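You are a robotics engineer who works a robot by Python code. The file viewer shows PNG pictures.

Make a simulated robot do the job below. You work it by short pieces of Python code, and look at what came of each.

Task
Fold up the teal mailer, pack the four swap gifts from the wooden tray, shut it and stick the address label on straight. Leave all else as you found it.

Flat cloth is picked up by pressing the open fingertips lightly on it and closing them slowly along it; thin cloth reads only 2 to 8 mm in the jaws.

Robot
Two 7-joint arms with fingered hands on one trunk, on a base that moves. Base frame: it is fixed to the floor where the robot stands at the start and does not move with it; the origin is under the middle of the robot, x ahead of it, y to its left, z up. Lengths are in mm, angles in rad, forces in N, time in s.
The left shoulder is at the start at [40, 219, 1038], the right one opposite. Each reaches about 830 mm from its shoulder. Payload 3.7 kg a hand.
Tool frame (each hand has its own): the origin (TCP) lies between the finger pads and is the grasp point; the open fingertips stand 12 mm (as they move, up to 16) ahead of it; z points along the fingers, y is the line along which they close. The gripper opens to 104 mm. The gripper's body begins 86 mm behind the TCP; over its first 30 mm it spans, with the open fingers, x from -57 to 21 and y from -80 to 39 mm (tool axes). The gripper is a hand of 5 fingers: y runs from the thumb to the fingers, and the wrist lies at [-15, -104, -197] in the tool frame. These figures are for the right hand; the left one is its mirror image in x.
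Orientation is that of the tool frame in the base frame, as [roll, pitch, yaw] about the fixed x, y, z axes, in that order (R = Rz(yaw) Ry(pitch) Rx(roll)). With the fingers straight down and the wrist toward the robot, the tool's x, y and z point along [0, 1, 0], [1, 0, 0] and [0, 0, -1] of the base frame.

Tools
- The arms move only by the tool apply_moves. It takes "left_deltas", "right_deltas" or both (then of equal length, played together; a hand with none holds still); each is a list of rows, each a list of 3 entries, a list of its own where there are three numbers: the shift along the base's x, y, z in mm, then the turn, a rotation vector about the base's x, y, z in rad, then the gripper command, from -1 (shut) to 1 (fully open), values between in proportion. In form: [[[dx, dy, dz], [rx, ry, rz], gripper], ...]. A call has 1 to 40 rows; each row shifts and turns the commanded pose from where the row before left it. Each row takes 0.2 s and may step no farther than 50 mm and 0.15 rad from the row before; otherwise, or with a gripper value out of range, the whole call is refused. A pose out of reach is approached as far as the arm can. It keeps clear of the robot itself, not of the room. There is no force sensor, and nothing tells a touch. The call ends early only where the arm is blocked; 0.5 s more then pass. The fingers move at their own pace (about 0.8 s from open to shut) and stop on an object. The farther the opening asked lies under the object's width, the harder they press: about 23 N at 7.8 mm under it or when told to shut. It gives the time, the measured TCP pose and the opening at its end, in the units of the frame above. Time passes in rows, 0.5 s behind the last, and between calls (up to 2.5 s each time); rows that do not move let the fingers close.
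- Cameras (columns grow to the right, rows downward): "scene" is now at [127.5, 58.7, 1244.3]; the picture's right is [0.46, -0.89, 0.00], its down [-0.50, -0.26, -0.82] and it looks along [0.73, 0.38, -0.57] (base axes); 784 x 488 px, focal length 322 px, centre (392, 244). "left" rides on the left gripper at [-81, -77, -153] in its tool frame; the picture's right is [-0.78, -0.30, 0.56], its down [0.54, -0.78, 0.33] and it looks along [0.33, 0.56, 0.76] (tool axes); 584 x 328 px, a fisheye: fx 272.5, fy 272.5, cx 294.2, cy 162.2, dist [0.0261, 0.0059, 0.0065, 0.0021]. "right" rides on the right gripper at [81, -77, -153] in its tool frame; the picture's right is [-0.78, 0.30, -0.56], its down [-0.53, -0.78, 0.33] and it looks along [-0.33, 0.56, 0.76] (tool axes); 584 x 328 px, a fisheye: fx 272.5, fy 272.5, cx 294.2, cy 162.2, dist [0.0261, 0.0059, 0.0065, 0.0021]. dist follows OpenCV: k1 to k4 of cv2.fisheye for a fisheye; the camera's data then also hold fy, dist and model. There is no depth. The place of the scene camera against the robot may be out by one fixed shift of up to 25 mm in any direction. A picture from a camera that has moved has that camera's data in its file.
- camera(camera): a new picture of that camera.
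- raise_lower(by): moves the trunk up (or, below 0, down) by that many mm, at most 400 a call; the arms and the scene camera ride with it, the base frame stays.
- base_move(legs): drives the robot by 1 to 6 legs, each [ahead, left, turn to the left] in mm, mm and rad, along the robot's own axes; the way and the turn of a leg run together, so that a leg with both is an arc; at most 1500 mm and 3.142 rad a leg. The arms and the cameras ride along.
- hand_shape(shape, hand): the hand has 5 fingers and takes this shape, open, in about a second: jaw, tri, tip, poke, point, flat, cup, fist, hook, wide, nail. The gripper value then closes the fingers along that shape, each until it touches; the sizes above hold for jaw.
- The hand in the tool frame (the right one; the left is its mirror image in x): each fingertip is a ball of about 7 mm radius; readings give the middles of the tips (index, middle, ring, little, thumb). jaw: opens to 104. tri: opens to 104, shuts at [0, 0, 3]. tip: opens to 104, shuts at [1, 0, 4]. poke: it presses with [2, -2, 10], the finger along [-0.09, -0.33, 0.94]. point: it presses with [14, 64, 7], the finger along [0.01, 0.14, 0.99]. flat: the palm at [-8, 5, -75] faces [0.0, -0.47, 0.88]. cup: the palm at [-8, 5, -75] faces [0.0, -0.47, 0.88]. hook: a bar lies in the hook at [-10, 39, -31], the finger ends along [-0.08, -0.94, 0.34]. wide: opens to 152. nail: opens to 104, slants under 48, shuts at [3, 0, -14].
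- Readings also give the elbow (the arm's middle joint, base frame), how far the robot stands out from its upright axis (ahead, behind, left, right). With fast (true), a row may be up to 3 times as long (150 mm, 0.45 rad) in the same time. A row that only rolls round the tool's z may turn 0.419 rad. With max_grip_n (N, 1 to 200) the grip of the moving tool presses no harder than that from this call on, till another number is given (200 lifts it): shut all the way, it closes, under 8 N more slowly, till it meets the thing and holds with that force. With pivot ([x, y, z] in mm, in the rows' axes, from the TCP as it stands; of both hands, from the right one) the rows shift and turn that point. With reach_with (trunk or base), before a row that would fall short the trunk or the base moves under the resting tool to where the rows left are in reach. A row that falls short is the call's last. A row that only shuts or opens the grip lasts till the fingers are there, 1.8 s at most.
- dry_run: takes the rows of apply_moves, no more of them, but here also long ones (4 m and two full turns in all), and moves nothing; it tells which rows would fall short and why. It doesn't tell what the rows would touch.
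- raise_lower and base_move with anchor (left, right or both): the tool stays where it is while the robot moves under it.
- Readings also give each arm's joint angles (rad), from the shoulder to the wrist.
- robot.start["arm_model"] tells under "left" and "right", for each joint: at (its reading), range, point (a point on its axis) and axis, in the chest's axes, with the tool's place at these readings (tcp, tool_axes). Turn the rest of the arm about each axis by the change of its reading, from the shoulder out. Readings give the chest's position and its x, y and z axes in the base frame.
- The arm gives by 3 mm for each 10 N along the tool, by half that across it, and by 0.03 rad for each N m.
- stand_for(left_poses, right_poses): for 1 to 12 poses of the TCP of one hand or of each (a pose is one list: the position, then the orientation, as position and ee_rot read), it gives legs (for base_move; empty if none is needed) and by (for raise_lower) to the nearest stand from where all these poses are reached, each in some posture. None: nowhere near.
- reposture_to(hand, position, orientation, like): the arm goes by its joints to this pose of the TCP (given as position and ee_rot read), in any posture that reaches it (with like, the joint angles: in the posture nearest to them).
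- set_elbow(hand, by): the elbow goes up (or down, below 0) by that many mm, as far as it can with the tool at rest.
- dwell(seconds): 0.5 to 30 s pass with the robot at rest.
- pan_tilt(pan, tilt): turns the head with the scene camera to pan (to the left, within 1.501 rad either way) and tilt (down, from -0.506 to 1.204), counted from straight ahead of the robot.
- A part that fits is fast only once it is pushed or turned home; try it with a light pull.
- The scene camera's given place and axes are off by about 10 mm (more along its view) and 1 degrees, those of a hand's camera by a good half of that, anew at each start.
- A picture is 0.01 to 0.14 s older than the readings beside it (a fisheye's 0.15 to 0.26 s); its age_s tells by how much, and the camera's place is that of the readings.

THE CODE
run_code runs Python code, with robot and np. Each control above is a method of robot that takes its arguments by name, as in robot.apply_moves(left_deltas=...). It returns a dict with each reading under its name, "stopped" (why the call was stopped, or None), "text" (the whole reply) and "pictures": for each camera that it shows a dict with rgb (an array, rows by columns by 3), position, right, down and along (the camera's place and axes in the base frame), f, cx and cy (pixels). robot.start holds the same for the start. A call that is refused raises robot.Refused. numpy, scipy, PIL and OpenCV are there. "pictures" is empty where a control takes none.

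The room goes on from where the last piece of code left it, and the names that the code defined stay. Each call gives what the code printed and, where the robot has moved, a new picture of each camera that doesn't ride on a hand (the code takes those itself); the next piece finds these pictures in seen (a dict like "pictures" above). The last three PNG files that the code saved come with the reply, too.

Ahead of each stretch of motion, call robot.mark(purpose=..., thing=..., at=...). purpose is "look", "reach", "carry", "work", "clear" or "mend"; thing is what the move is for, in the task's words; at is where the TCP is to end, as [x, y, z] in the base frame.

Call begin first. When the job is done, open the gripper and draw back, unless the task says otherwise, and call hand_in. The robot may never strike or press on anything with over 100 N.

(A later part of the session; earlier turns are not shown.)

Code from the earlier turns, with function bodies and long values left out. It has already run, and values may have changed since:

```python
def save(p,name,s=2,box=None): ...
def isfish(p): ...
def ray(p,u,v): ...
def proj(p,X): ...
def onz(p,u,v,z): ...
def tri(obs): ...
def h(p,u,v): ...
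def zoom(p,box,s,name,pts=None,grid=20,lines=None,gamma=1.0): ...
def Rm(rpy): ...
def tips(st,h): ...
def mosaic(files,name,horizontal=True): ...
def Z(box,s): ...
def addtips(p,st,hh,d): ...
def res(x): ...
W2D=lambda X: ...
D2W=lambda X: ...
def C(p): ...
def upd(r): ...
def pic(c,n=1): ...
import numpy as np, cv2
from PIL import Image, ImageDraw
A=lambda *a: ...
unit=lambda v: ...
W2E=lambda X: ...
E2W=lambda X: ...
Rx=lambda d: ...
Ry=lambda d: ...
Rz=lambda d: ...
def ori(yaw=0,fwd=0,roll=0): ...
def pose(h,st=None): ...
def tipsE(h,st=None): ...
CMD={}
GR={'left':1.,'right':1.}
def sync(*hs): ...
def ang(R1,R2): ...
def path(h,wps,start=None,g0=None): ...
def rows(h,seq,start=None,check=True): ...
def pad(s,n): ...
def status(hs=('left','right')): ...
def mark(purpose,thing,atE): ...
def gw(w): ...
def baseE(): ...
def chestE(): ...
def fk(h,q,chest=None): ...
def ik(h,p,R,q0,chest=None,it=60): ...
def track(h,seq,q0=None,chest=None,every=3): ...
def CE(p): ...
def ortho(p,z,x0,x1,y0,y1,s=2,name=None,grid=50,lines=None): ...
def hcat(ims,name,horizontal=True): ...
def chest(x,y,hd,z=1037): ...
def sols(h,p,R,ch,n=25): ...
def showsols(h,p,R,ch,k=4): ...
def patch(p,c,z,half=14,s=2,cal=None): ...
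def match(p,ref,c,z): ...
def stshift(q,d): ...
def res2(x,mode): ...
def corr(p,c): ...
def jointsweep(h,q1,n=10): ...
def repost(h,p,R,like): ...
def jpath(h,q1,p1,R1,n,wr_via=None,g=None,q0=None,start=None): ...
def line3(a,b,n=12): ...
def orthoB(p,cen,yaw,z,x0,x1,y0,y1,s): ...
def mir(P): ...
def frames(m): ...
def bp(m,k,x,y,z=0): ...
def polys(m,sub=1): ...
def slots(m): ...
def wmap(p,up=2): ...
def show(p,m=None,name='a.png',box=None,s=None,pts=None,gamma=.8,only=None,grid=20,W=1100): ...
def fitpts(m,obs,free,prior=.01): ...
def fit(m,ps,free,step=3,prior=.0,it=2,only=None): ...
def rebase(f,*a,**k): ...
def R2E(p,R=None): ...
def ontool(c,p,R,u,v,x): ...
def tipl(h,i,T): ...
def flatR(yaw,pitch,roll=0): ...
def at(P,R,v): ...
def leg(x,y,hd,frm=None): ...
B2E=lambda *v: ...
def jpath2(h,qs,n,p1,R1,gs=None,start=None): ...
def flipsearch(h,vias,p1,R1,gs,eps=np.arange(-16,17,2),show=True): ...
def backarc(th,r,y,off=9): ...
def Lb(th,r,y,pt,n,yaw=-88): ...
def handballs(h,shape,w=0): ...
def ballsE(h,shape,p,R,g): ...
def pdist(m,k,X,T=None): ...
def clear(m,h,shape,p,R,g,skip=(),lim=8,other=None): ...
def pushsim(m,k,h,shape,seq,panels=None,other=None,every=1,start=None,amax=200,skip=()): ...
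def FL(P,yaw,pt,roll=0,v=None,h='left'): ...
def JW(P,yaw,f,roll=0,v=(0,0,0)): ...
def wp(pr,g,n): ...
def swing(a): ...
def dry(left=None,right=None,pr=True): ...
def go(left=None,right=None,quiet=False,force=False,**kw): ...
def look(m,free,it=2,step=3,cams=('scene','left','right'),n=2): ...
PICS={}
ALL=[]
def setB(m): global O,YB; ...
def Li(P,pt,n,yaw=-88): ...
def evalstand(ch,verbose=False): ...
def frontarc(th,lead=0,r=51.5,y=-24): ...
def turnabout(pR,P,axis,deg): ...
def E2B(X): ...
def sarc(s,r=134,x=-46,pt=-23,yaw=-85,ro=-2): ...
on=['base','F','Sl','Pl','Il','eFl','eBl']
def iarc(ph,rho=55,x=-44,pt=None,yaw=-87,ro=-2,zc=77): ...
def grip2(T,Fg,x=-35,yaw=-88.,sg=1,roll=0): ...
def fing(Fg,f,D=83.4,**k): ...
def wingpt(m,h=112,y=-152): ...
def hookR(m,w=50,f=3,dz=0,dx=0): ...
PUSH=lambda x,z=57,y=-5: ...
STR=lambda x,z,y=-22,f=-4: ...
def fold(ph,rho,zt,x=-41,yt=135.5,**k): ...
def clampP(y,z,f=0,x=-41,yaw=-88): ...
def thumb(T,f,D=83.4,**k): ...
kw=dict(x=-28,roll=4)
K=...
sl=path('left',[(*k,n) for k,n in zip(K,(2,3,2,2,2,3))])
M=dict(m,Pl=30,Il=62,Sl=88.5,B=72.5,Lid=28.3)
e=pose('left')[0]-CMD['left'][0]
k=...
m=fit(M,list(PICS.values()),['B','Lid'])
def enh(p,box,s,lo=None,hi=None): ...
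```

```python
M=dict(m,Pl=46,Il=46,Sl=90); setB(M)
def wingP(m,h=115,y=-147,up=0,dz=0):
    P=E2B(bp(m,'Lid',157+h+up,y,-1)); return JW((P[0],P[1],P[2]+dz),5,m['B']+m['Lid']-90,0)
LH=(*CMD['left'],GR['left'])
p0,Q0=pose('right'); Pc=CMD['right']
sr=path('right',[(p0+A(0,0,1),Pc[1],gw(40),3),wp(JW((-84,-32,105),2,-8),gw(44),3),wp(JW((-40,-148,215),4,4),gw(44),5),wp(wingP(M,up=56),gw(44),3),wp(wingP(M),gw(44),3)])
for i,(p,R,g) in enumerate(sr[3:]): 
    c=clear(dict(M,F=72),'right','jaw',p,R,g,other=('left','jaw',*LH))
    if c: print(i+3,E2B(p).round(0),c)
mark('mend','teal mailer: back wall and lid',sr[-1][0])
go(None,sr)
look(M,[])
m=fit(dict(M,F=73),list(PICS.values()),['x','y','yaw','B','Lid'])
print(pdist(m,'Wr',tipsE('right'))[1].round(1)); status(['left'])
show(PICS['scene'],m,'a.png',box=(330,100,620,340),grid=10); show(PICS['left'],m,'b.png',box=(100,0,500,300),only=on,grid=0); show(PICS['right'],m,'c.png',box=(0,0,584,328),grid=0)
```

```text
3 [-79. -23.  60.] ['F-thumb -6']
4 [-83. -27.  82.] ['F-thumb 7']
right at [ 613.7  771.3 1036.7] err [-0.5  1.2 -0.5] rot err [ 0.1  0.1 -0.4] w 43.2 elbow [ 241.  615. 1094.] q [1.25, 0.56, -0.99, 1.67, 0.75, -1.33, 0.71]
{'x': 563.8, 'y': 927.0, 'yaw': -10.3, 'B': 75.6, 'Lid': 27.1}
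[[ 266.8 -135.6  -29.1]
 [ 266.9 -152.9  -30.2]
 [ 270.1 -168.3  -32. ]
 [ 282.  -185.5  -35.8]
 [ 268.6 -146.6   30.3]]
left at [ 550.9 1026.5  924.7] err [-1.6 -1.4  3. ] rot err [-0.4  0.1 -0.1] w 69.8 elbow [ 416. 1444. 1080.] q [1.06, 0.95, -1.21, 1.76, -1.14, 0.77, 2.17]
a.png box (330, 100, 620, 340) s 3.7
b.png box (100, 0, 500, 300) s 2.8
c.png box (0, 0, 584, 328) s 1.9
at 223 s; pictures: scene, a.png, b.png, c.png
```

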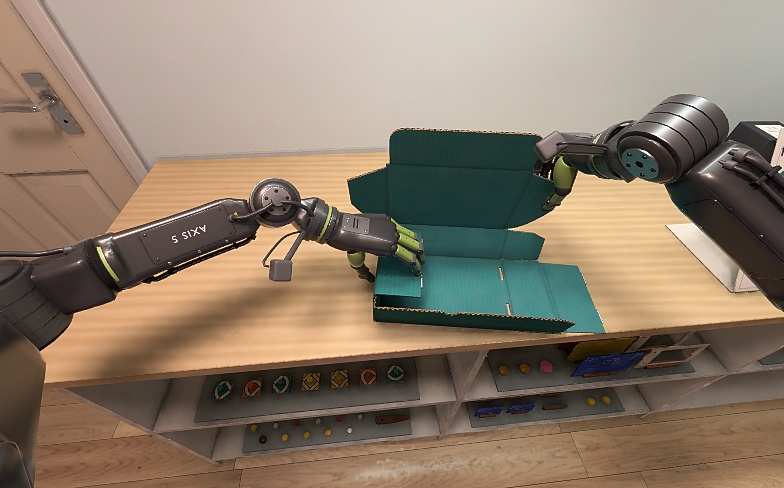

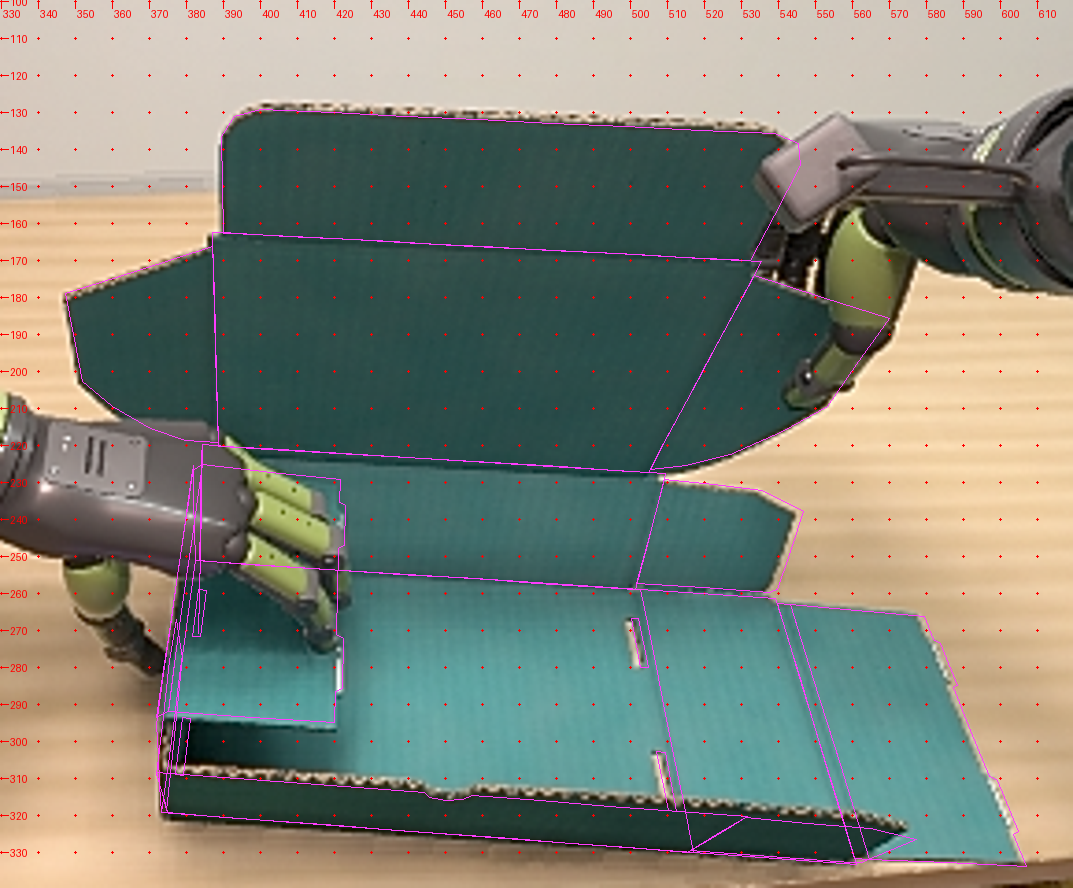

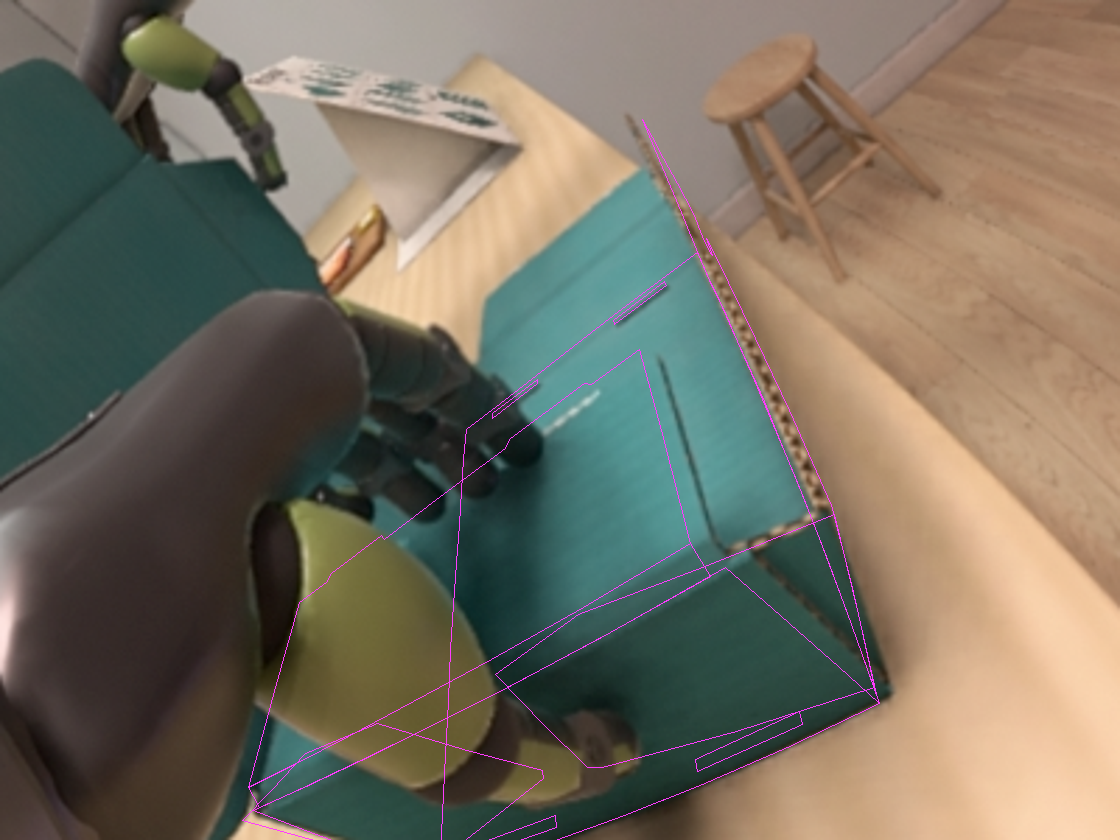

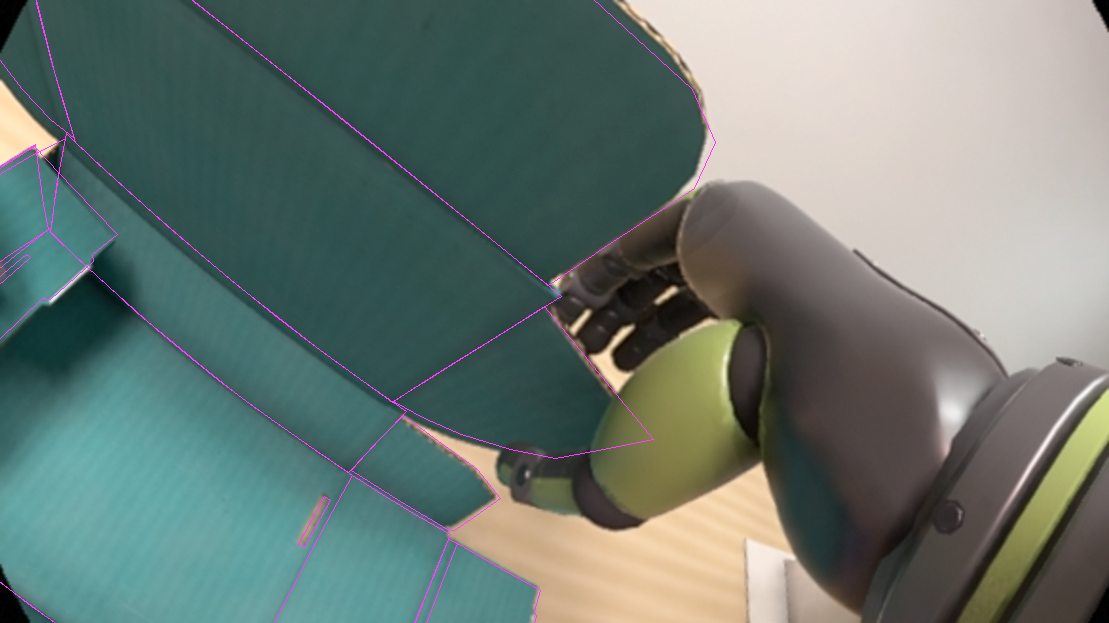

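```python
M=dict(m,x=562.8,y=927.4,F=74); setB(M)
Pc=CMD['right']
sr=[(Pc[0],Pc[1],-1)]+path('right',[wp(Pc,-1,2),wp(wingP(dict(M,B=82,Lid=29),dz=1),-1,3),wp(wingP(dict(M,B=89,Lid=32),dz=1.5),-1,3)],g0=-1)
ke=thumb((135,53),23.5,**kw); kp=thumb((134.5,52),20,**kw)
sl=[LH]*2+path('left',[(*ke,2),(*ke,4),(*kp,2)])
mark('mend','teal mailer: back wall upright',sr[-1][0])
go(sl,sr)
look(M,[])
m=fit(dict(M,B=89,Lid=32),list(PICS.values()),['x','y','yaw','B','Lid'])
print(E2B(tipsE('left')).round(1))
show(PICS['scene'],m,'a.png',box=(330,100,620,340),grid=10); show(PICS['left'],m,'b.png',box=(100,0,500,300),only=on,grid=0); show(PICS['right'],m,'c.png',box=(0,0,584,328),grid=0)
```

```text
left at [ 553.4 1026.9  923.1] err [-0.1  0.1  1.4] rot err [0.1 0.4 0.4] w 68.1 elbow [ 417. 1438. 1082.] q [1.06, 0.94, -1.21, 1.75, -1.14, 0.78, 2.17]
right at [ 560.3  779.5 1027.1] err [-0.3  1.1 -1. ] rot err [-0.2  0.2 -0.3] w 0.0 elbow [ 173.  584. 1045.] q [1.0, 0.75, -0.97, 2.1, 0.34, -1.2, 0.97]
{'x': 561.0, 'y': 926.3, 'yaw': -11.9, 'B': 89.5, 'Lid': 29.4}
[[-30.1  56.4  81.1]
 [-14.2  56.6  84.5]
 [  2.1  59.   87.4]
 [ 16.4  62.8 100.8]
 [-28.5 134.5  53.9]]
a.png box (330, 100, 620, 340) s 3.7
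b.png box (100, 0, 500, 300) s 2.8
c.png box (0, 0, 584, 328) s 1.9
at 227 s; pictures: scene, a.png, b.png, c.png
```

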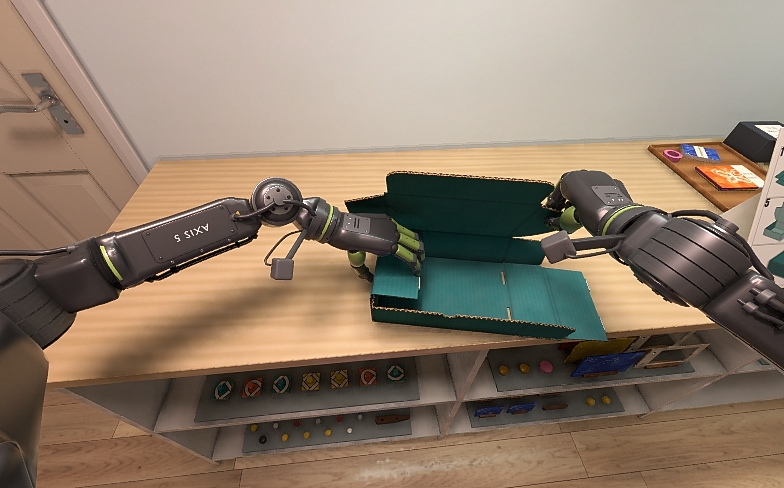

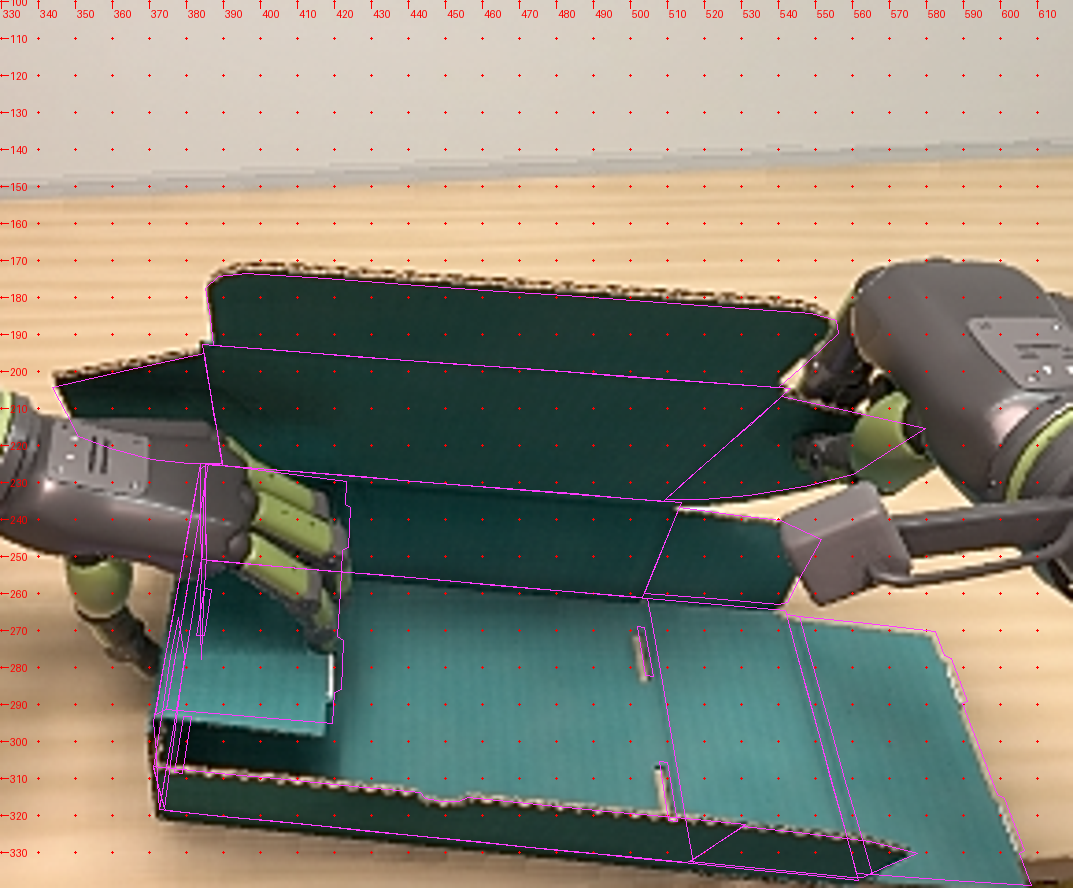

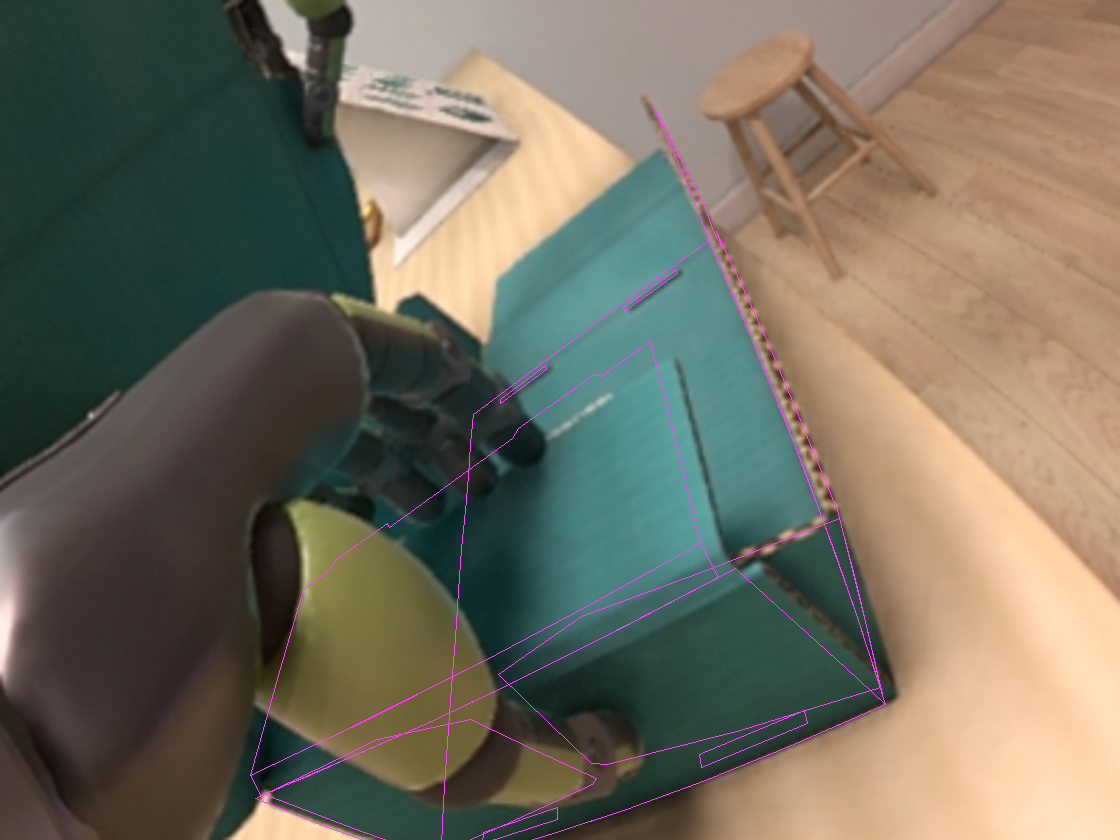

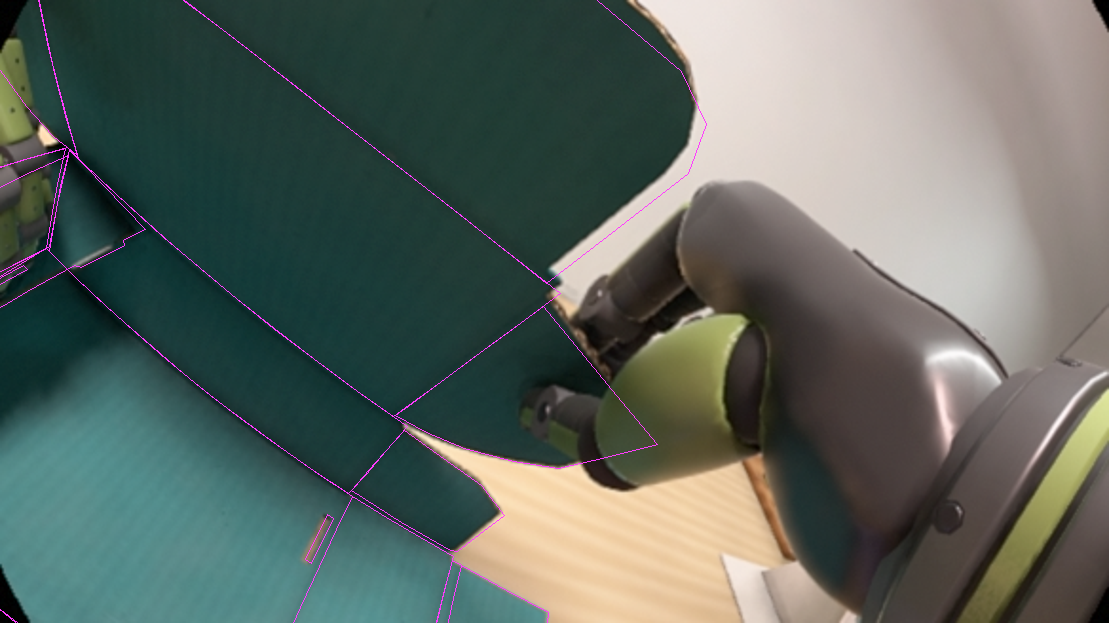

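```python
M=dict(m,x=559.6,y=927.6); setB(M); print(E2B(tipsE('left')).round(1))
kw=dict(x=-29,roll=4,yaw=-87)
for i,(zt,f) in enumerate(((50,15.5),(48,11.5),(47,8))):
    k=thumb((134.5,zt),f,D=83.4-3.5*(i==2),**kw); mark('mend','teal mailer: left inner wall',k[0]); go(path('left',[(*k,2)])); print(E2B(tipsE('left')).round(1))
    if (pose('left')[0]-CMD['left'][0])[2]>2.8: break
look(M,[])
show(PICS['scene'],M,'a.png',box=(330,180,520,340),grid=10,only=on); show(PICS['left'],None,'b.png',box=(100,0,500,300),grid=0); show(PICS['right'],None,'c.png',box=(0,40,200,200),grid=0,gamma=.5)
```

```text
[[-28.5  56.   81.1]
 [-12.6  56.6  84.5]
 [  3.6  59.5  87.4]
 [ 17.8  63.7 100.8]
 [-29.1 134.1  53.9]]
left at [ 551.5 1026.2  920. ] err [-1.2  0.2  3.4] rot err [-0.1  0.   0.3] w 67.2 elbow [ 428. 1431. 1083.] q [1.12, 0.92, -1.26, 1.75, -1.23, 0.81, 2.25]
[[-30.7  54.3  75. ]
 [-14.4  54.7  77.1]
 [  1.4  56.9  81.5]
 [ 15.6  59.9  95.2]
 [-30.9 133.2  52.9]]
a.png box (330, 180, 520, 340) s 5.5
b.png box (100, 0, 500, 300) s 2.8
c.png box (0, 40, 200, 200) s 5.5
at 228 s; pictures: scene, a.png, b.png, c.png
```

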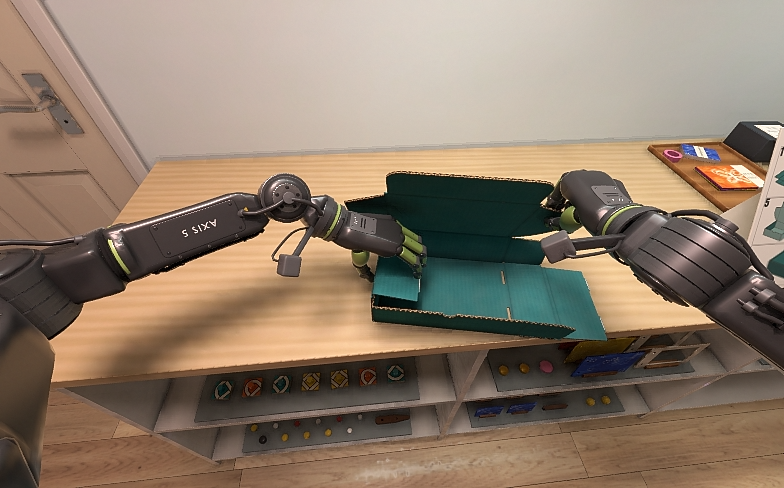

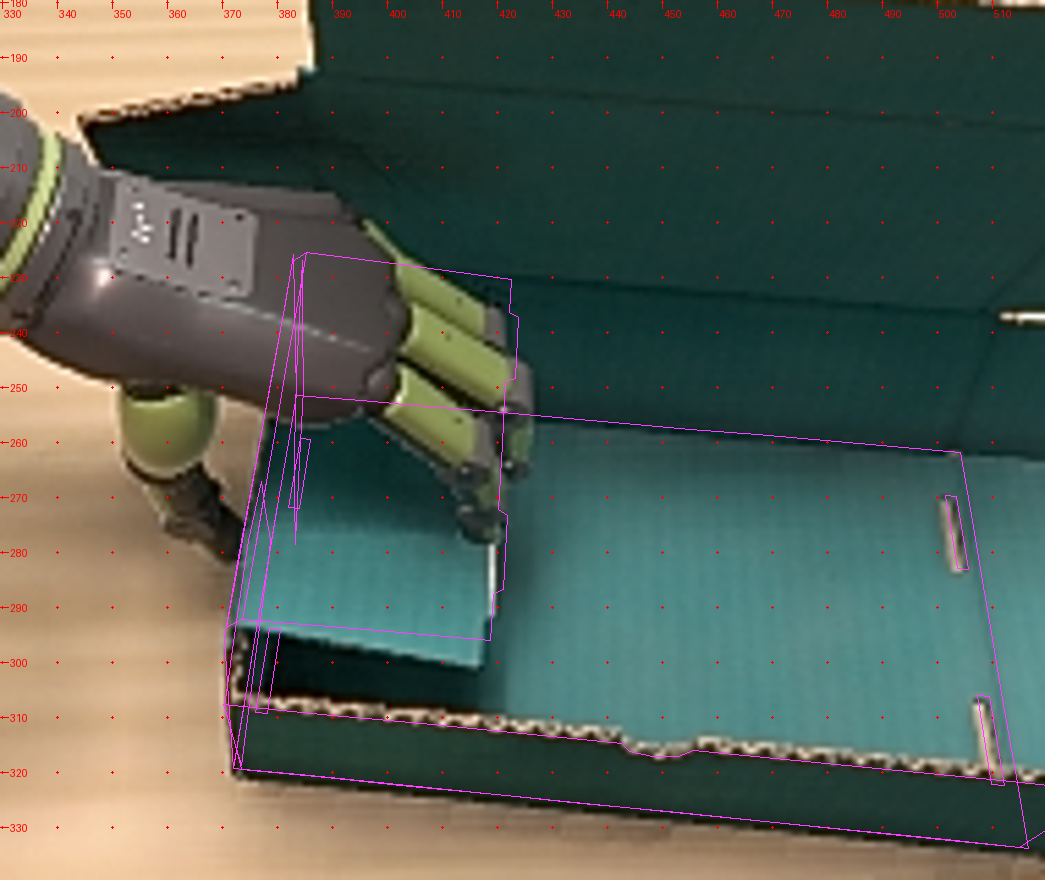

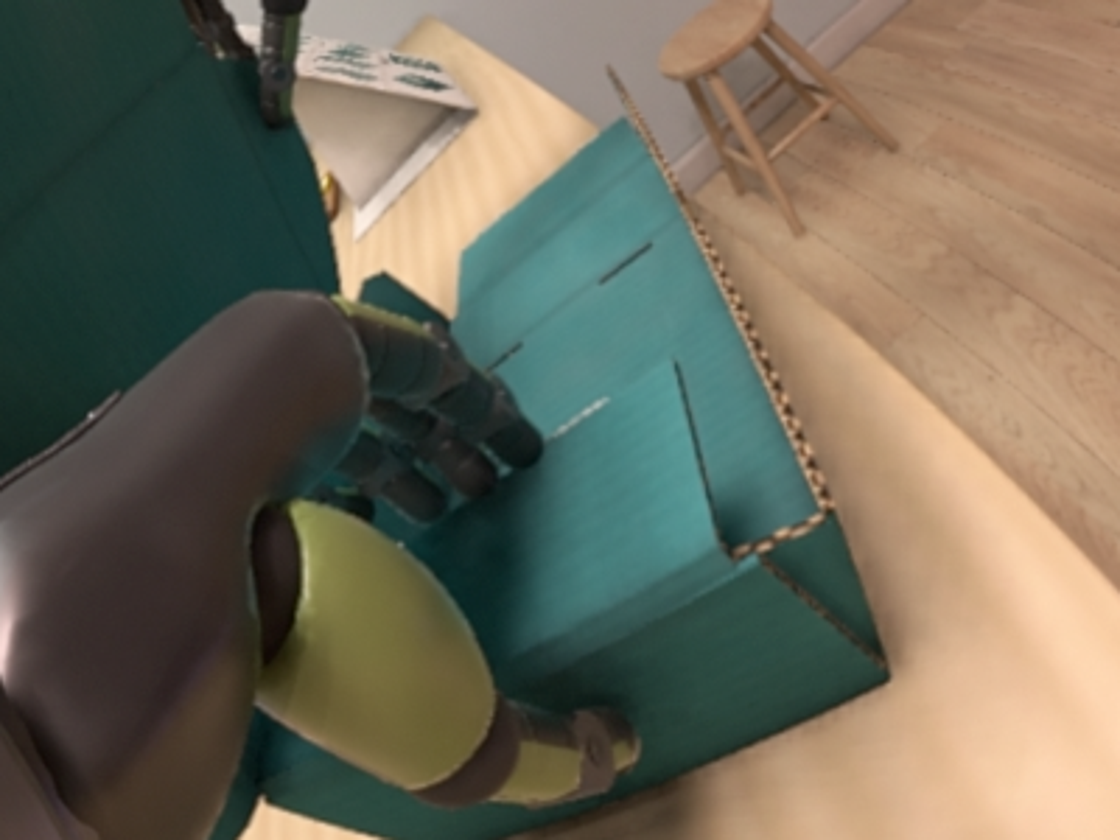

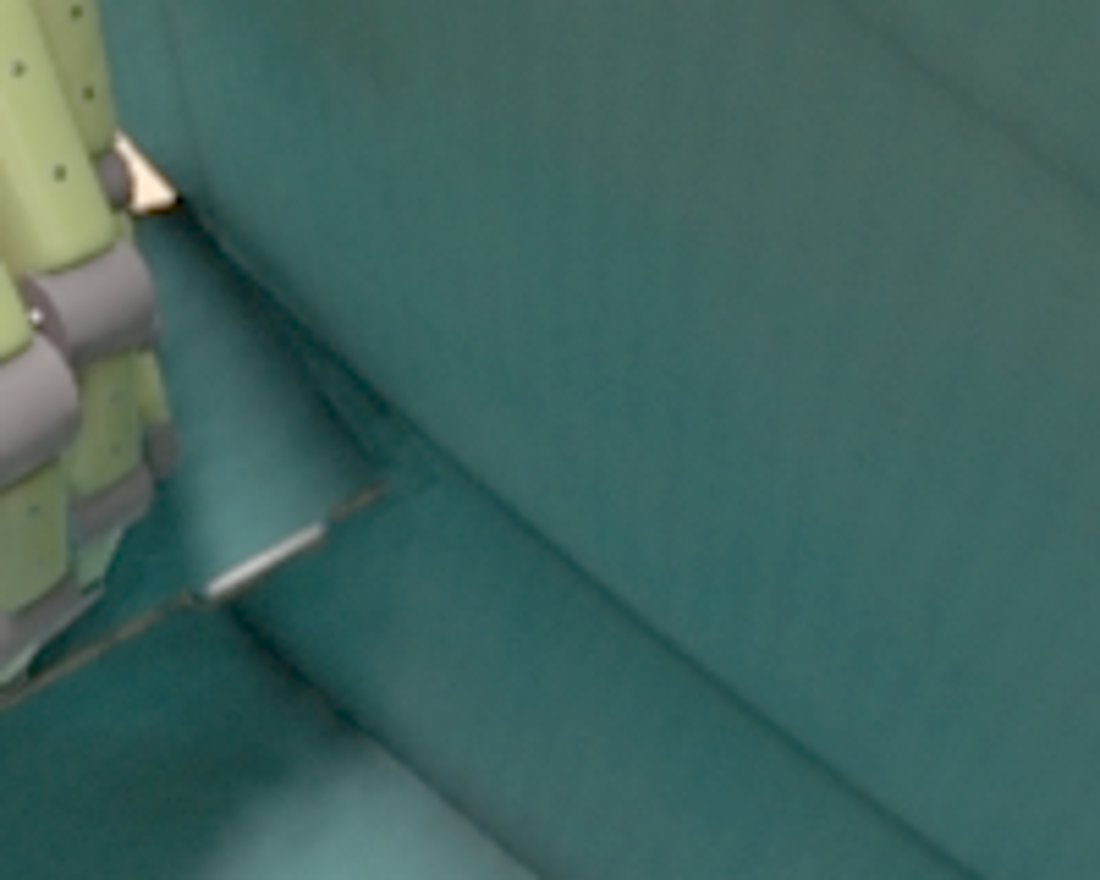

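```python
LH=(*CMD['left'],GR['left'])
Pc=CMD['right']; mr=dict(M,B=85,Lid=28.5)
STR=lambda x,z,y=-22,f=-8: JW((x,y,z),6,f,0)
sr=path('right',[wp(Pc,gw(20),2),wp(wingP(dict(M,B=88,Lid=29)),gw(44),2),wp(wingP(mr,up=48,y=-156),gw(44),3),wp(JW((-70,-135,185),5,6),gw(44),3),wp(STR(-100,102,-28),gw(44),4),wp(STR(-96.5,49,f=-9),gw(44),3)])
track('right',sr,every=4)
for i,(p,R,g) in enumerate(sr[4:]): 
    c=clear(dict(mr,Pl=51,Il=51),'right','jaw',p,R,g,other=('left','jaw',*LH))
    if c: print(i+4,E2B(p).round(0),c)
mark('mend','teal mailer: front wall',sr[-1][0])
go(None,sr)
look(M,[])
m=fit(dict(mr,Pl=51,Il=51),list(PICS.values()),['x','y','yaw','B','Lid'])
print(pdist(m,'F',tipsE('right'))[1].round(1)); status(['left'])
show(PICS['scene'],m,'a.png',box=(330,100,620,340),grid=10); show(PICS['left'],m,'b.png',box=(100,0,500,300),only=on,grid=0); show(PICS['right'],m,'c.png',box=(0,0,584,328),grid=0)
```

```text
3 [ 561.  777. 1030.] elb [ 188.  587. 1055.] wr [ 378.  784. 1159.] q [1.04, 0.72, -0.97, 2.08, 0.41, -1.27, 0.95] margin 0.44 j4 
7 [ 526.  776. 1070.] elb [ 200.  580. 1091.] wr [ 366.  781. 1226.] q [1.19, 0.73, -0.91, 2.1, 0.72, -1.5, 0.9] margin 0.41 j4 
11 [458. 873. 997.] elb [ 249.  626. 1072.] wr [ 356.  869. 1196.] q [1.18, 0.52, -1.05, 2.18, 0.82, -1.8, 1.13] margin 0.20 j6 
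15 [458. 925. 918.] elb [ 265.  667. 1033.] wr [ 383.  918. 1128.] q [1.07, 0.37, -1.19, 2.03, 0.73, -1.76, 1.17] margin 0.25 j6 
16 [461. 926. 901.] elb [ 261.  668. 1025.] wr [ 387.  919. 1112.] q [1.04, 0.37, -1.21, 2.01, 0.7, -1.73, 1.16] margin 0.28 j6 
right at [460.7 927.5 900.4] err [ 0.1  1.6 -0.6] rot err [-0.3 -0.2 -0.3] w 44.3 elbow [ 262.  665. 1040.] q [1.11, 0.39, -1.28, 2.02, 0.74, -1.69, 1.22]
{'x': 558.4, 'y': 927.4, 'yaw': -12.5, 'B': 81.8, 'Lid': 30.3}
[[-116.1  -11.9   23.9]
 [-115.5  -29.5   26.8]
 [-119.2  -44.9   30.5]
 [-128.5  -60.8   37.7]
 [-142.   -24.3  -27.4]]
left at [ 553.3 1027.2  916.6] err [ 0.7  1.2 -0. ] rot err [-0.   0.2  0.3] w 65.9 elbow [ 425. 1431. 1086.] q [1.14, 0.92, -1.28, 1.75, -1.21, 0.8, 2.25]
a.png box (330, 100, 620, 340) s 3.7
b.png box (100, 0, 500, 300) s 2.8
c.png box (0, 0, 584, 328) s 1.9
at 233 s; pictures: scene, a.png, b.png, c.png
```

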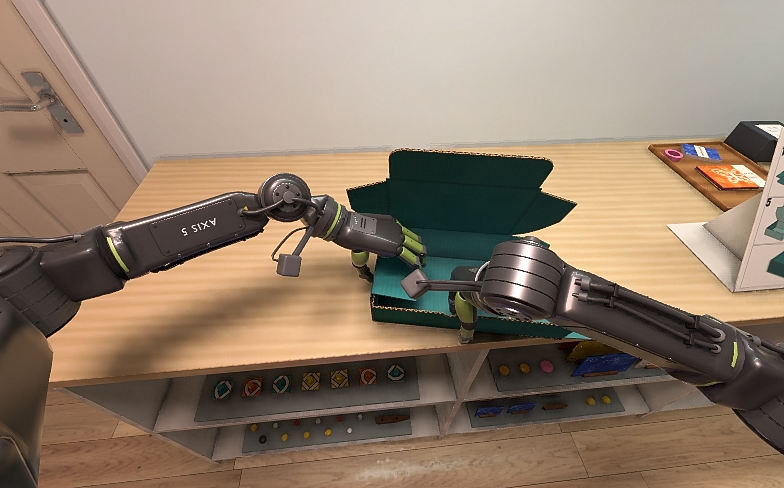

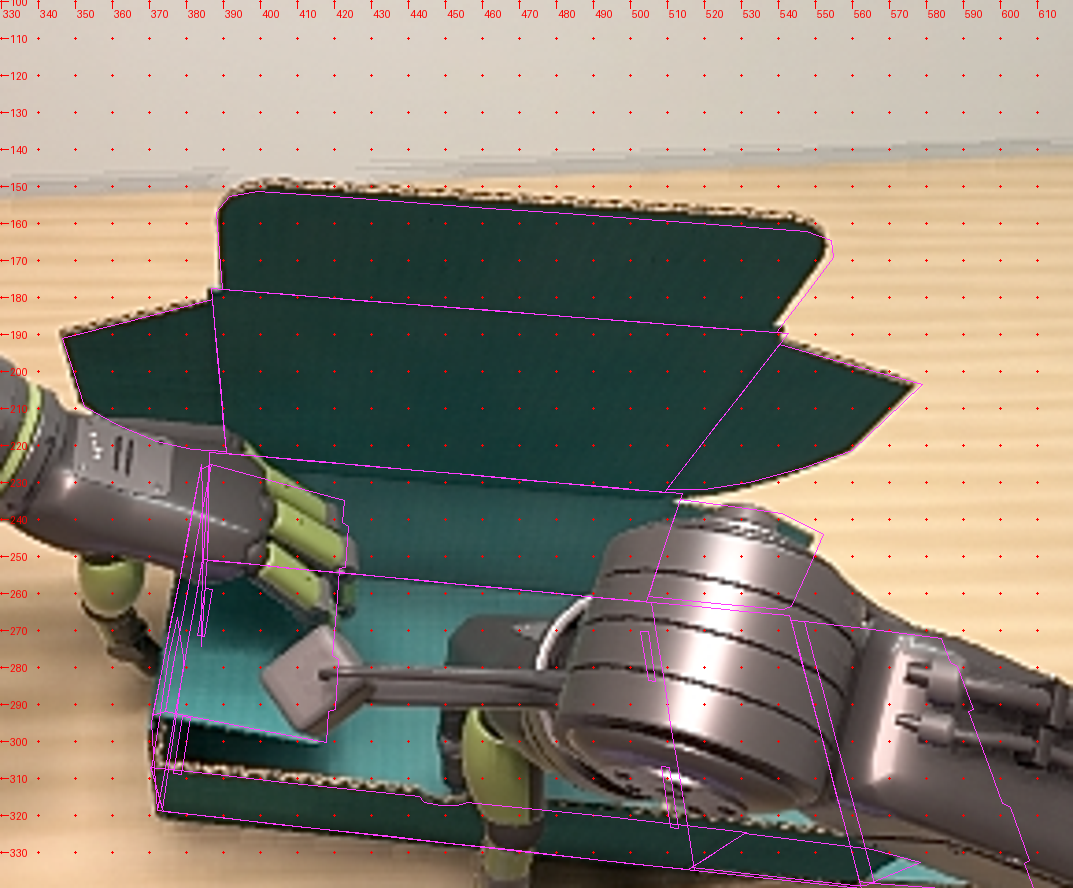

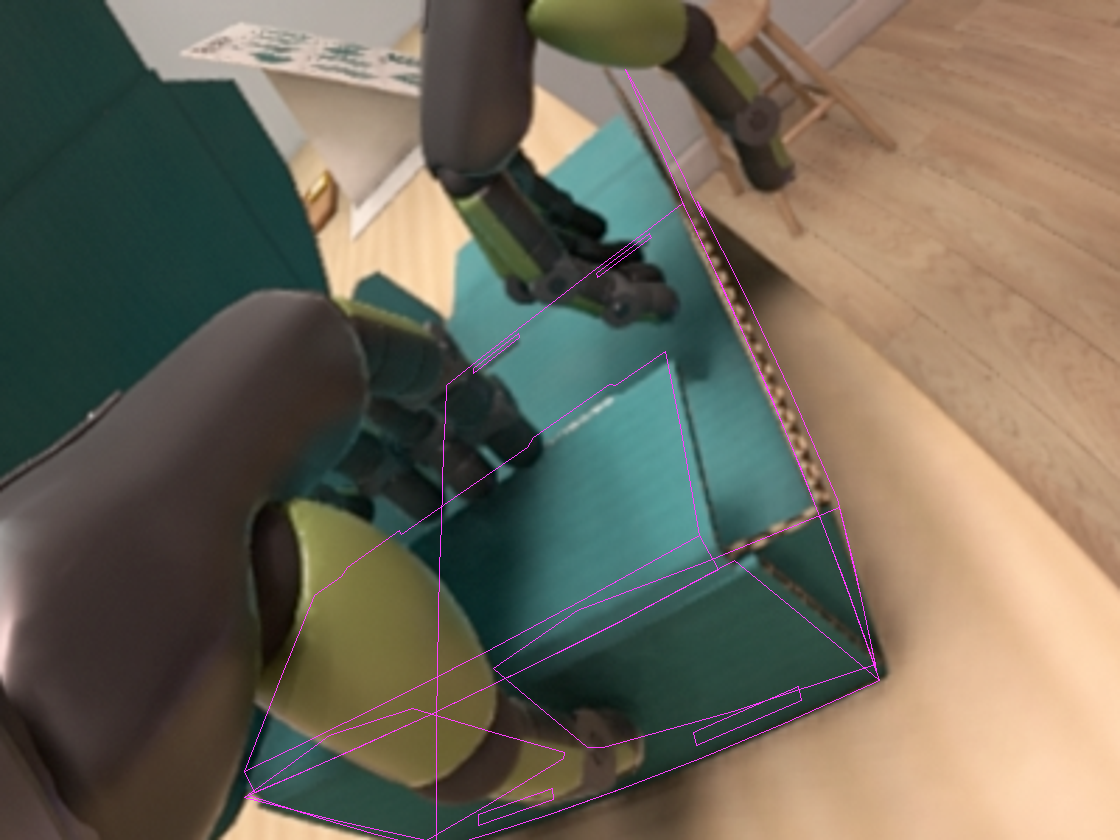

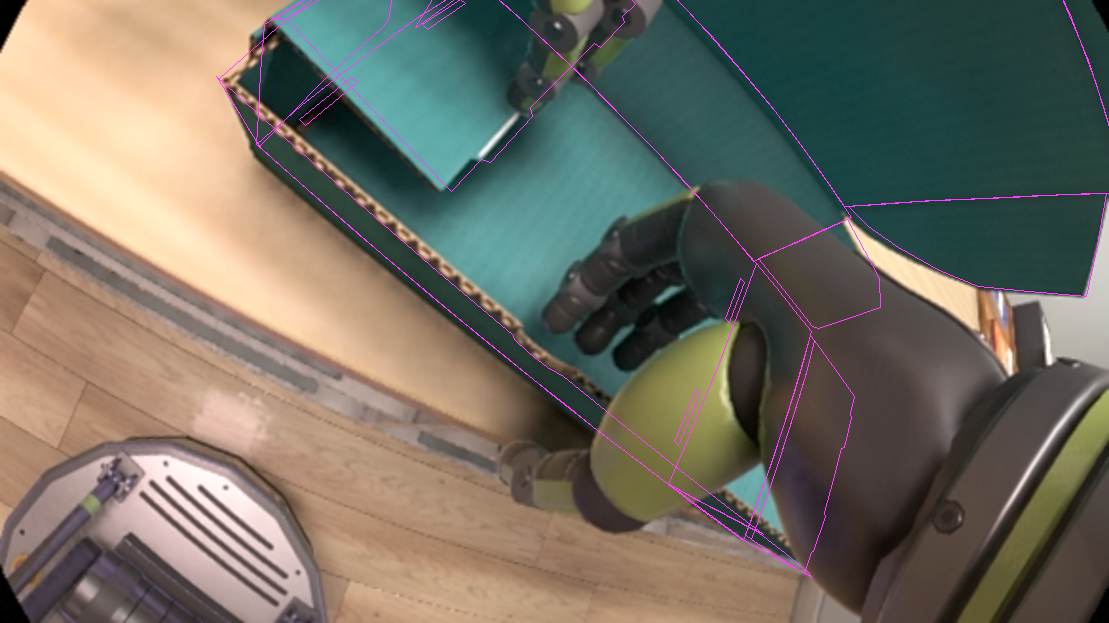

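```python
M=dict(m,x=556.6,y=927.6,yaw=-12.2,F=75); setB(M); print(E2B(CMD['right'][0]),E2B(tipsE('left')).round(1))
P1=JW((-95.3,-22,49),6,-9,0); P1d=(P1[0]-A(0,0,3),P1[1])
sr=[wp(P1,gw(44),1)[:3],(P1[0],P1[1],-1)]
sr+=path('right',[wp(P1d,-1,1),wp(JW((-88.5,-22,46.8),6,-13,0),-1,2),wp(JW((-81.3,-22,47),6,-17,0),-1,3)],start=P1,g0=-1)
mark('mend','teal mailer: front wall upright',sr[-1][0])
go(None,sr)
look(M,[])
m=fit(dict(M,F=90),list(PICS.values()),['x','y','yaw','B','Lid'])
status(['left'])
show(PICS['scene'],m,'a.png',box=(330,180,520,340),grid=10,only=on); show(PICS['left'],m,'b.png',box=(100,0,500,300),only=on,grid=0); show(PICS['right'],m,'c.png',box=(0,0,300,170),grid=0,only=on)
```

```text
[-93.5 -21.9  49. ] [[-26.5  56.   71.8]
 [-10.4  56.7  73.2]
 [  5.7  58.9  77.9]
 [ 19.9  62.   91.6]
 [-26.8 136.2  49.4]]
right at [472.8 925.3 900.3] err [0.3 2.  1.3] rot err [-0.1 -0.2 -0.3] w 5.1 elbow [ 273.  674. 1049.] q [1.14, 0.34, -1.23, 1.86, 0.89, -1.7, 1.12]
{'x': 554.1, 'y': 927.1, 'yaw': -13.3, 'B': 80.6, 'Lid': 29.1}
left at [ 553.3 1027.2  916.6] err [ 0.7  1.2 -0. ] rot err [-0.   0.2  0.3] w 72.2 elbow [ 425. 1431. 1086.] q [1.14, 0.92, -1.28, 1.75, -1.21, 0.8, 2.25]
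a.png box (330, 180, 520, 340) s 5.5
b.png box (100, 0, 500, 300) s 2.8
c.png box (0, 0, 300, 170) s 3.7
at 237 s; pictures: scene, a.png, b.png, c.png
```

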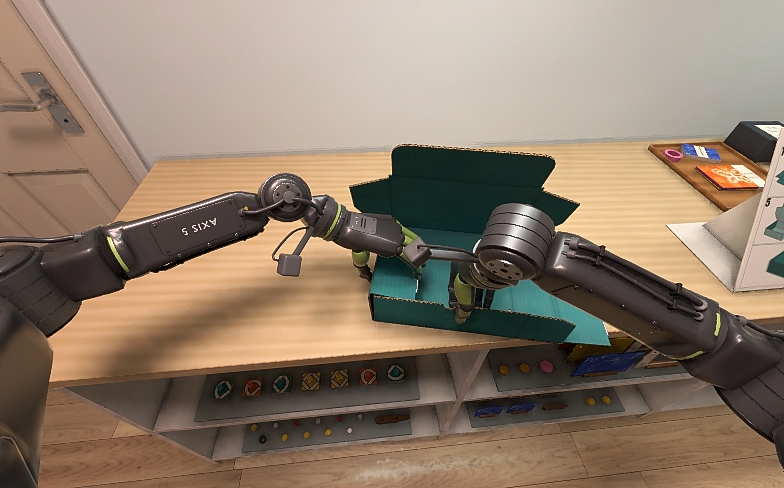

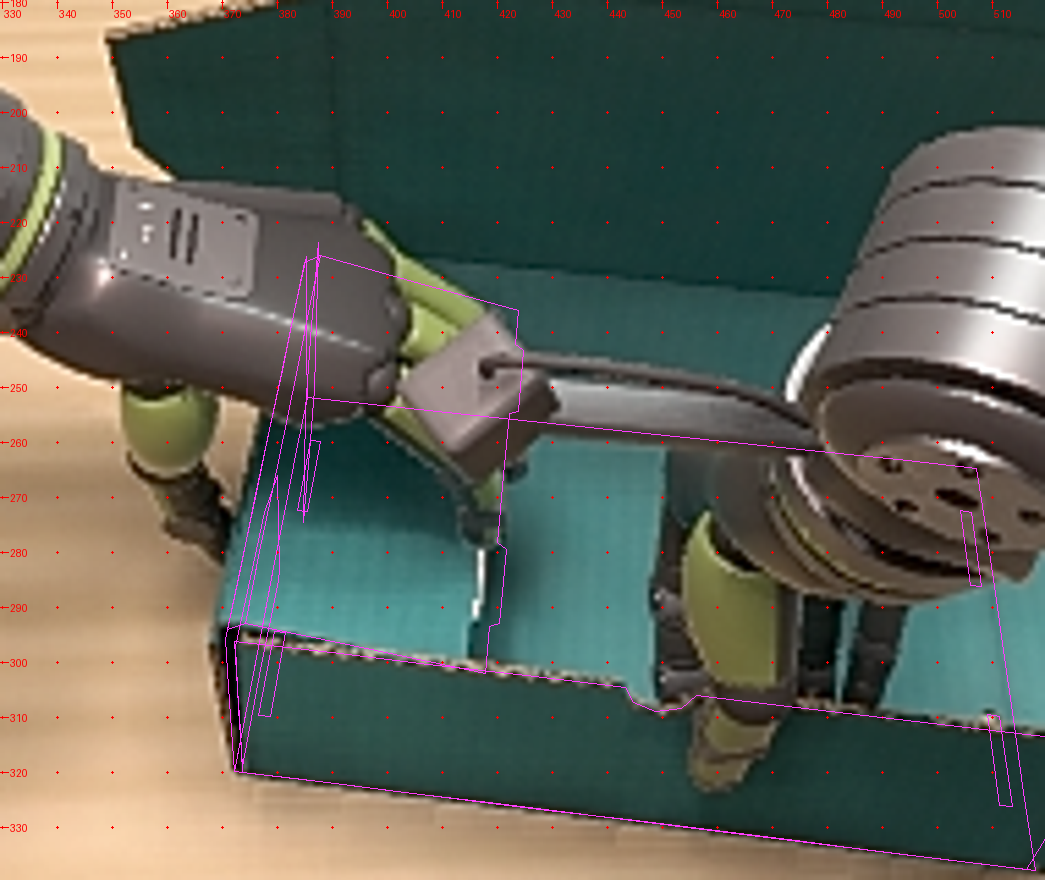

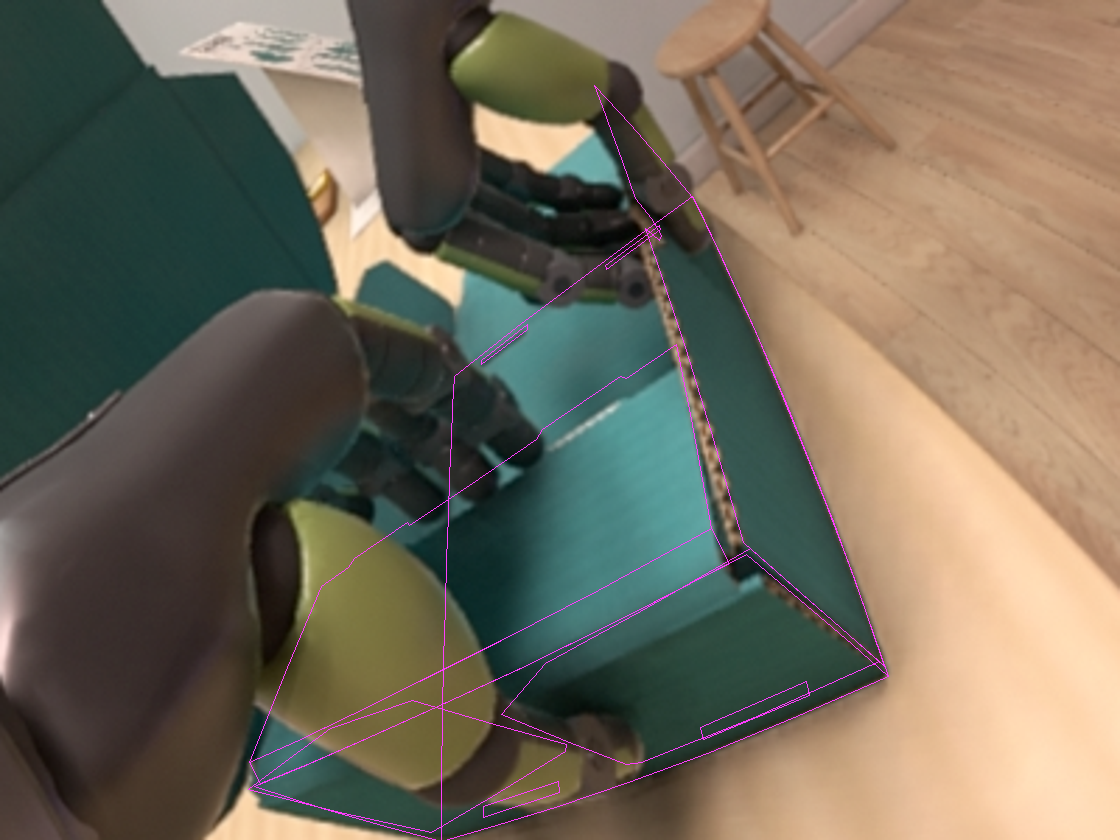

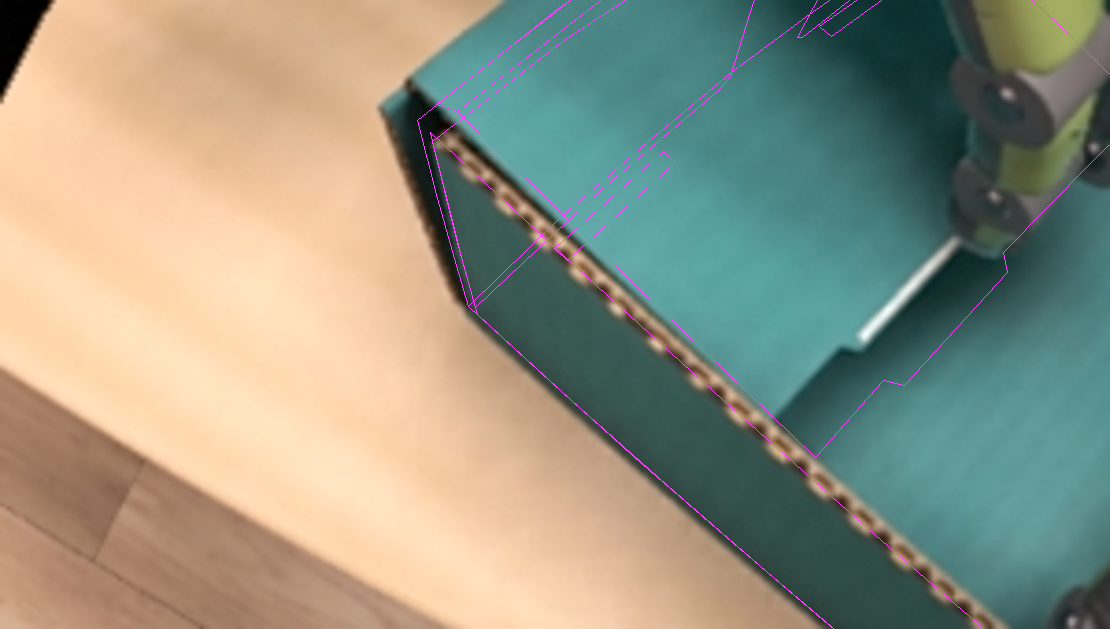

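```python
M=dict(m,y=927.6); setB(M); print(E2B(tipsE('left')).round(1))
Pc=CMD['right']; sr=[(Pc[0]-A(0,0,1.5),Pc[1],-1)]
mark('mend','teal mailer: roll the left inner wall down',B2E(-20,110,40))
for i,ks in enumerate(([(112,63,47,-26,5),(128,61,44,-24,9)],[(138,59,42,-22,13),(148,57,39,-20,17)])):
    sl=path('left',[(*fold(ph,rho,zt,x=x,yt=133.5,roll=ro),2) for ph,rho,zt,x,ro in ks])
    go(sl,sr if i==0 else None); print(E2B(tipsE('left')).round(1))
    if (pose('left')[0]-CMD['left'][0])[2]>2.8: break
look(M,[])
m=fit(dict(M,Pl=74,Il=74),list(PICS.values()),['x','y','yaw','B','Lid'])
show(PICS['scene'],m,'a.png',box=(330,180,520,340),grid=10,only=on); show(PICS['left'],m,'b.png',box=(100,0,500,300),only=on,grid=0); show(PICS['right'],m,'c.png',box=(0,0,300,170),grid=0,only=on)
```

```text
[[-26.2  54.6  72.5]
 [ -9.1  57.1  73.2]
 [  7.   59.6  77.9]
 [ 21.2  62.9  91.6]
 [-26.7 137.   50. ]]
left at [ 552.8 1030.3  903.4] err [-1.5  0.4  2. ] rot err [-0.   0.2 -0.1] w 66.8 elbow [ 441. 1419. 1104.] q [1.25, 0.88, -1.39, 1.8, -1.47, 0.88, 2.43]
right at [472.9 925.7 900.2] err [0.4 2.4 2.7] rot err [-0.1 -0.3 -0.3] w 5.2 elbow [ 273.  674. 1049.] q [1.14, 0.34, -1.23, 1.85, 0.89, -1.7, 1.12]
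[[-30.5  58.4  50.5]
 [-12.   58.6  52.3]
 [  3.7  59.3  58.5]
 [ 16.9  59.1  73.5]
 [-24.8 141.6  45.2]]
left at [ 558.1 1035.5  891.9] err [-1.2 -0.6  0.3] rot err [-0.1  0.2  0.3] w 48.3 elbow [ 446. 1410. 1111.] q [1.3, 0.85, -1.47, 1.89, -1.76, 0.91, 2.61]
[[-24.2  71.9  32. ]
 [ -8.   75.9  36.8]
 [  5.6  77.4  45.5]
 [ 17.9  74.4  61.6]
 [-21.7 135.9  39.2]]
{'x': 555.0, 'y': 924.0, 'yaw': -13.5, 'B': 81.9, 'Lid': 28.7}
a.png box (330, 180, 520, 340) s 5.5
b.png box (100, 0, 500, 300) s 2.8
c.png box (0, 0, 300, 170) s 3.7
at 242 s; pictures: scene, a.png, b.png, c.png
```

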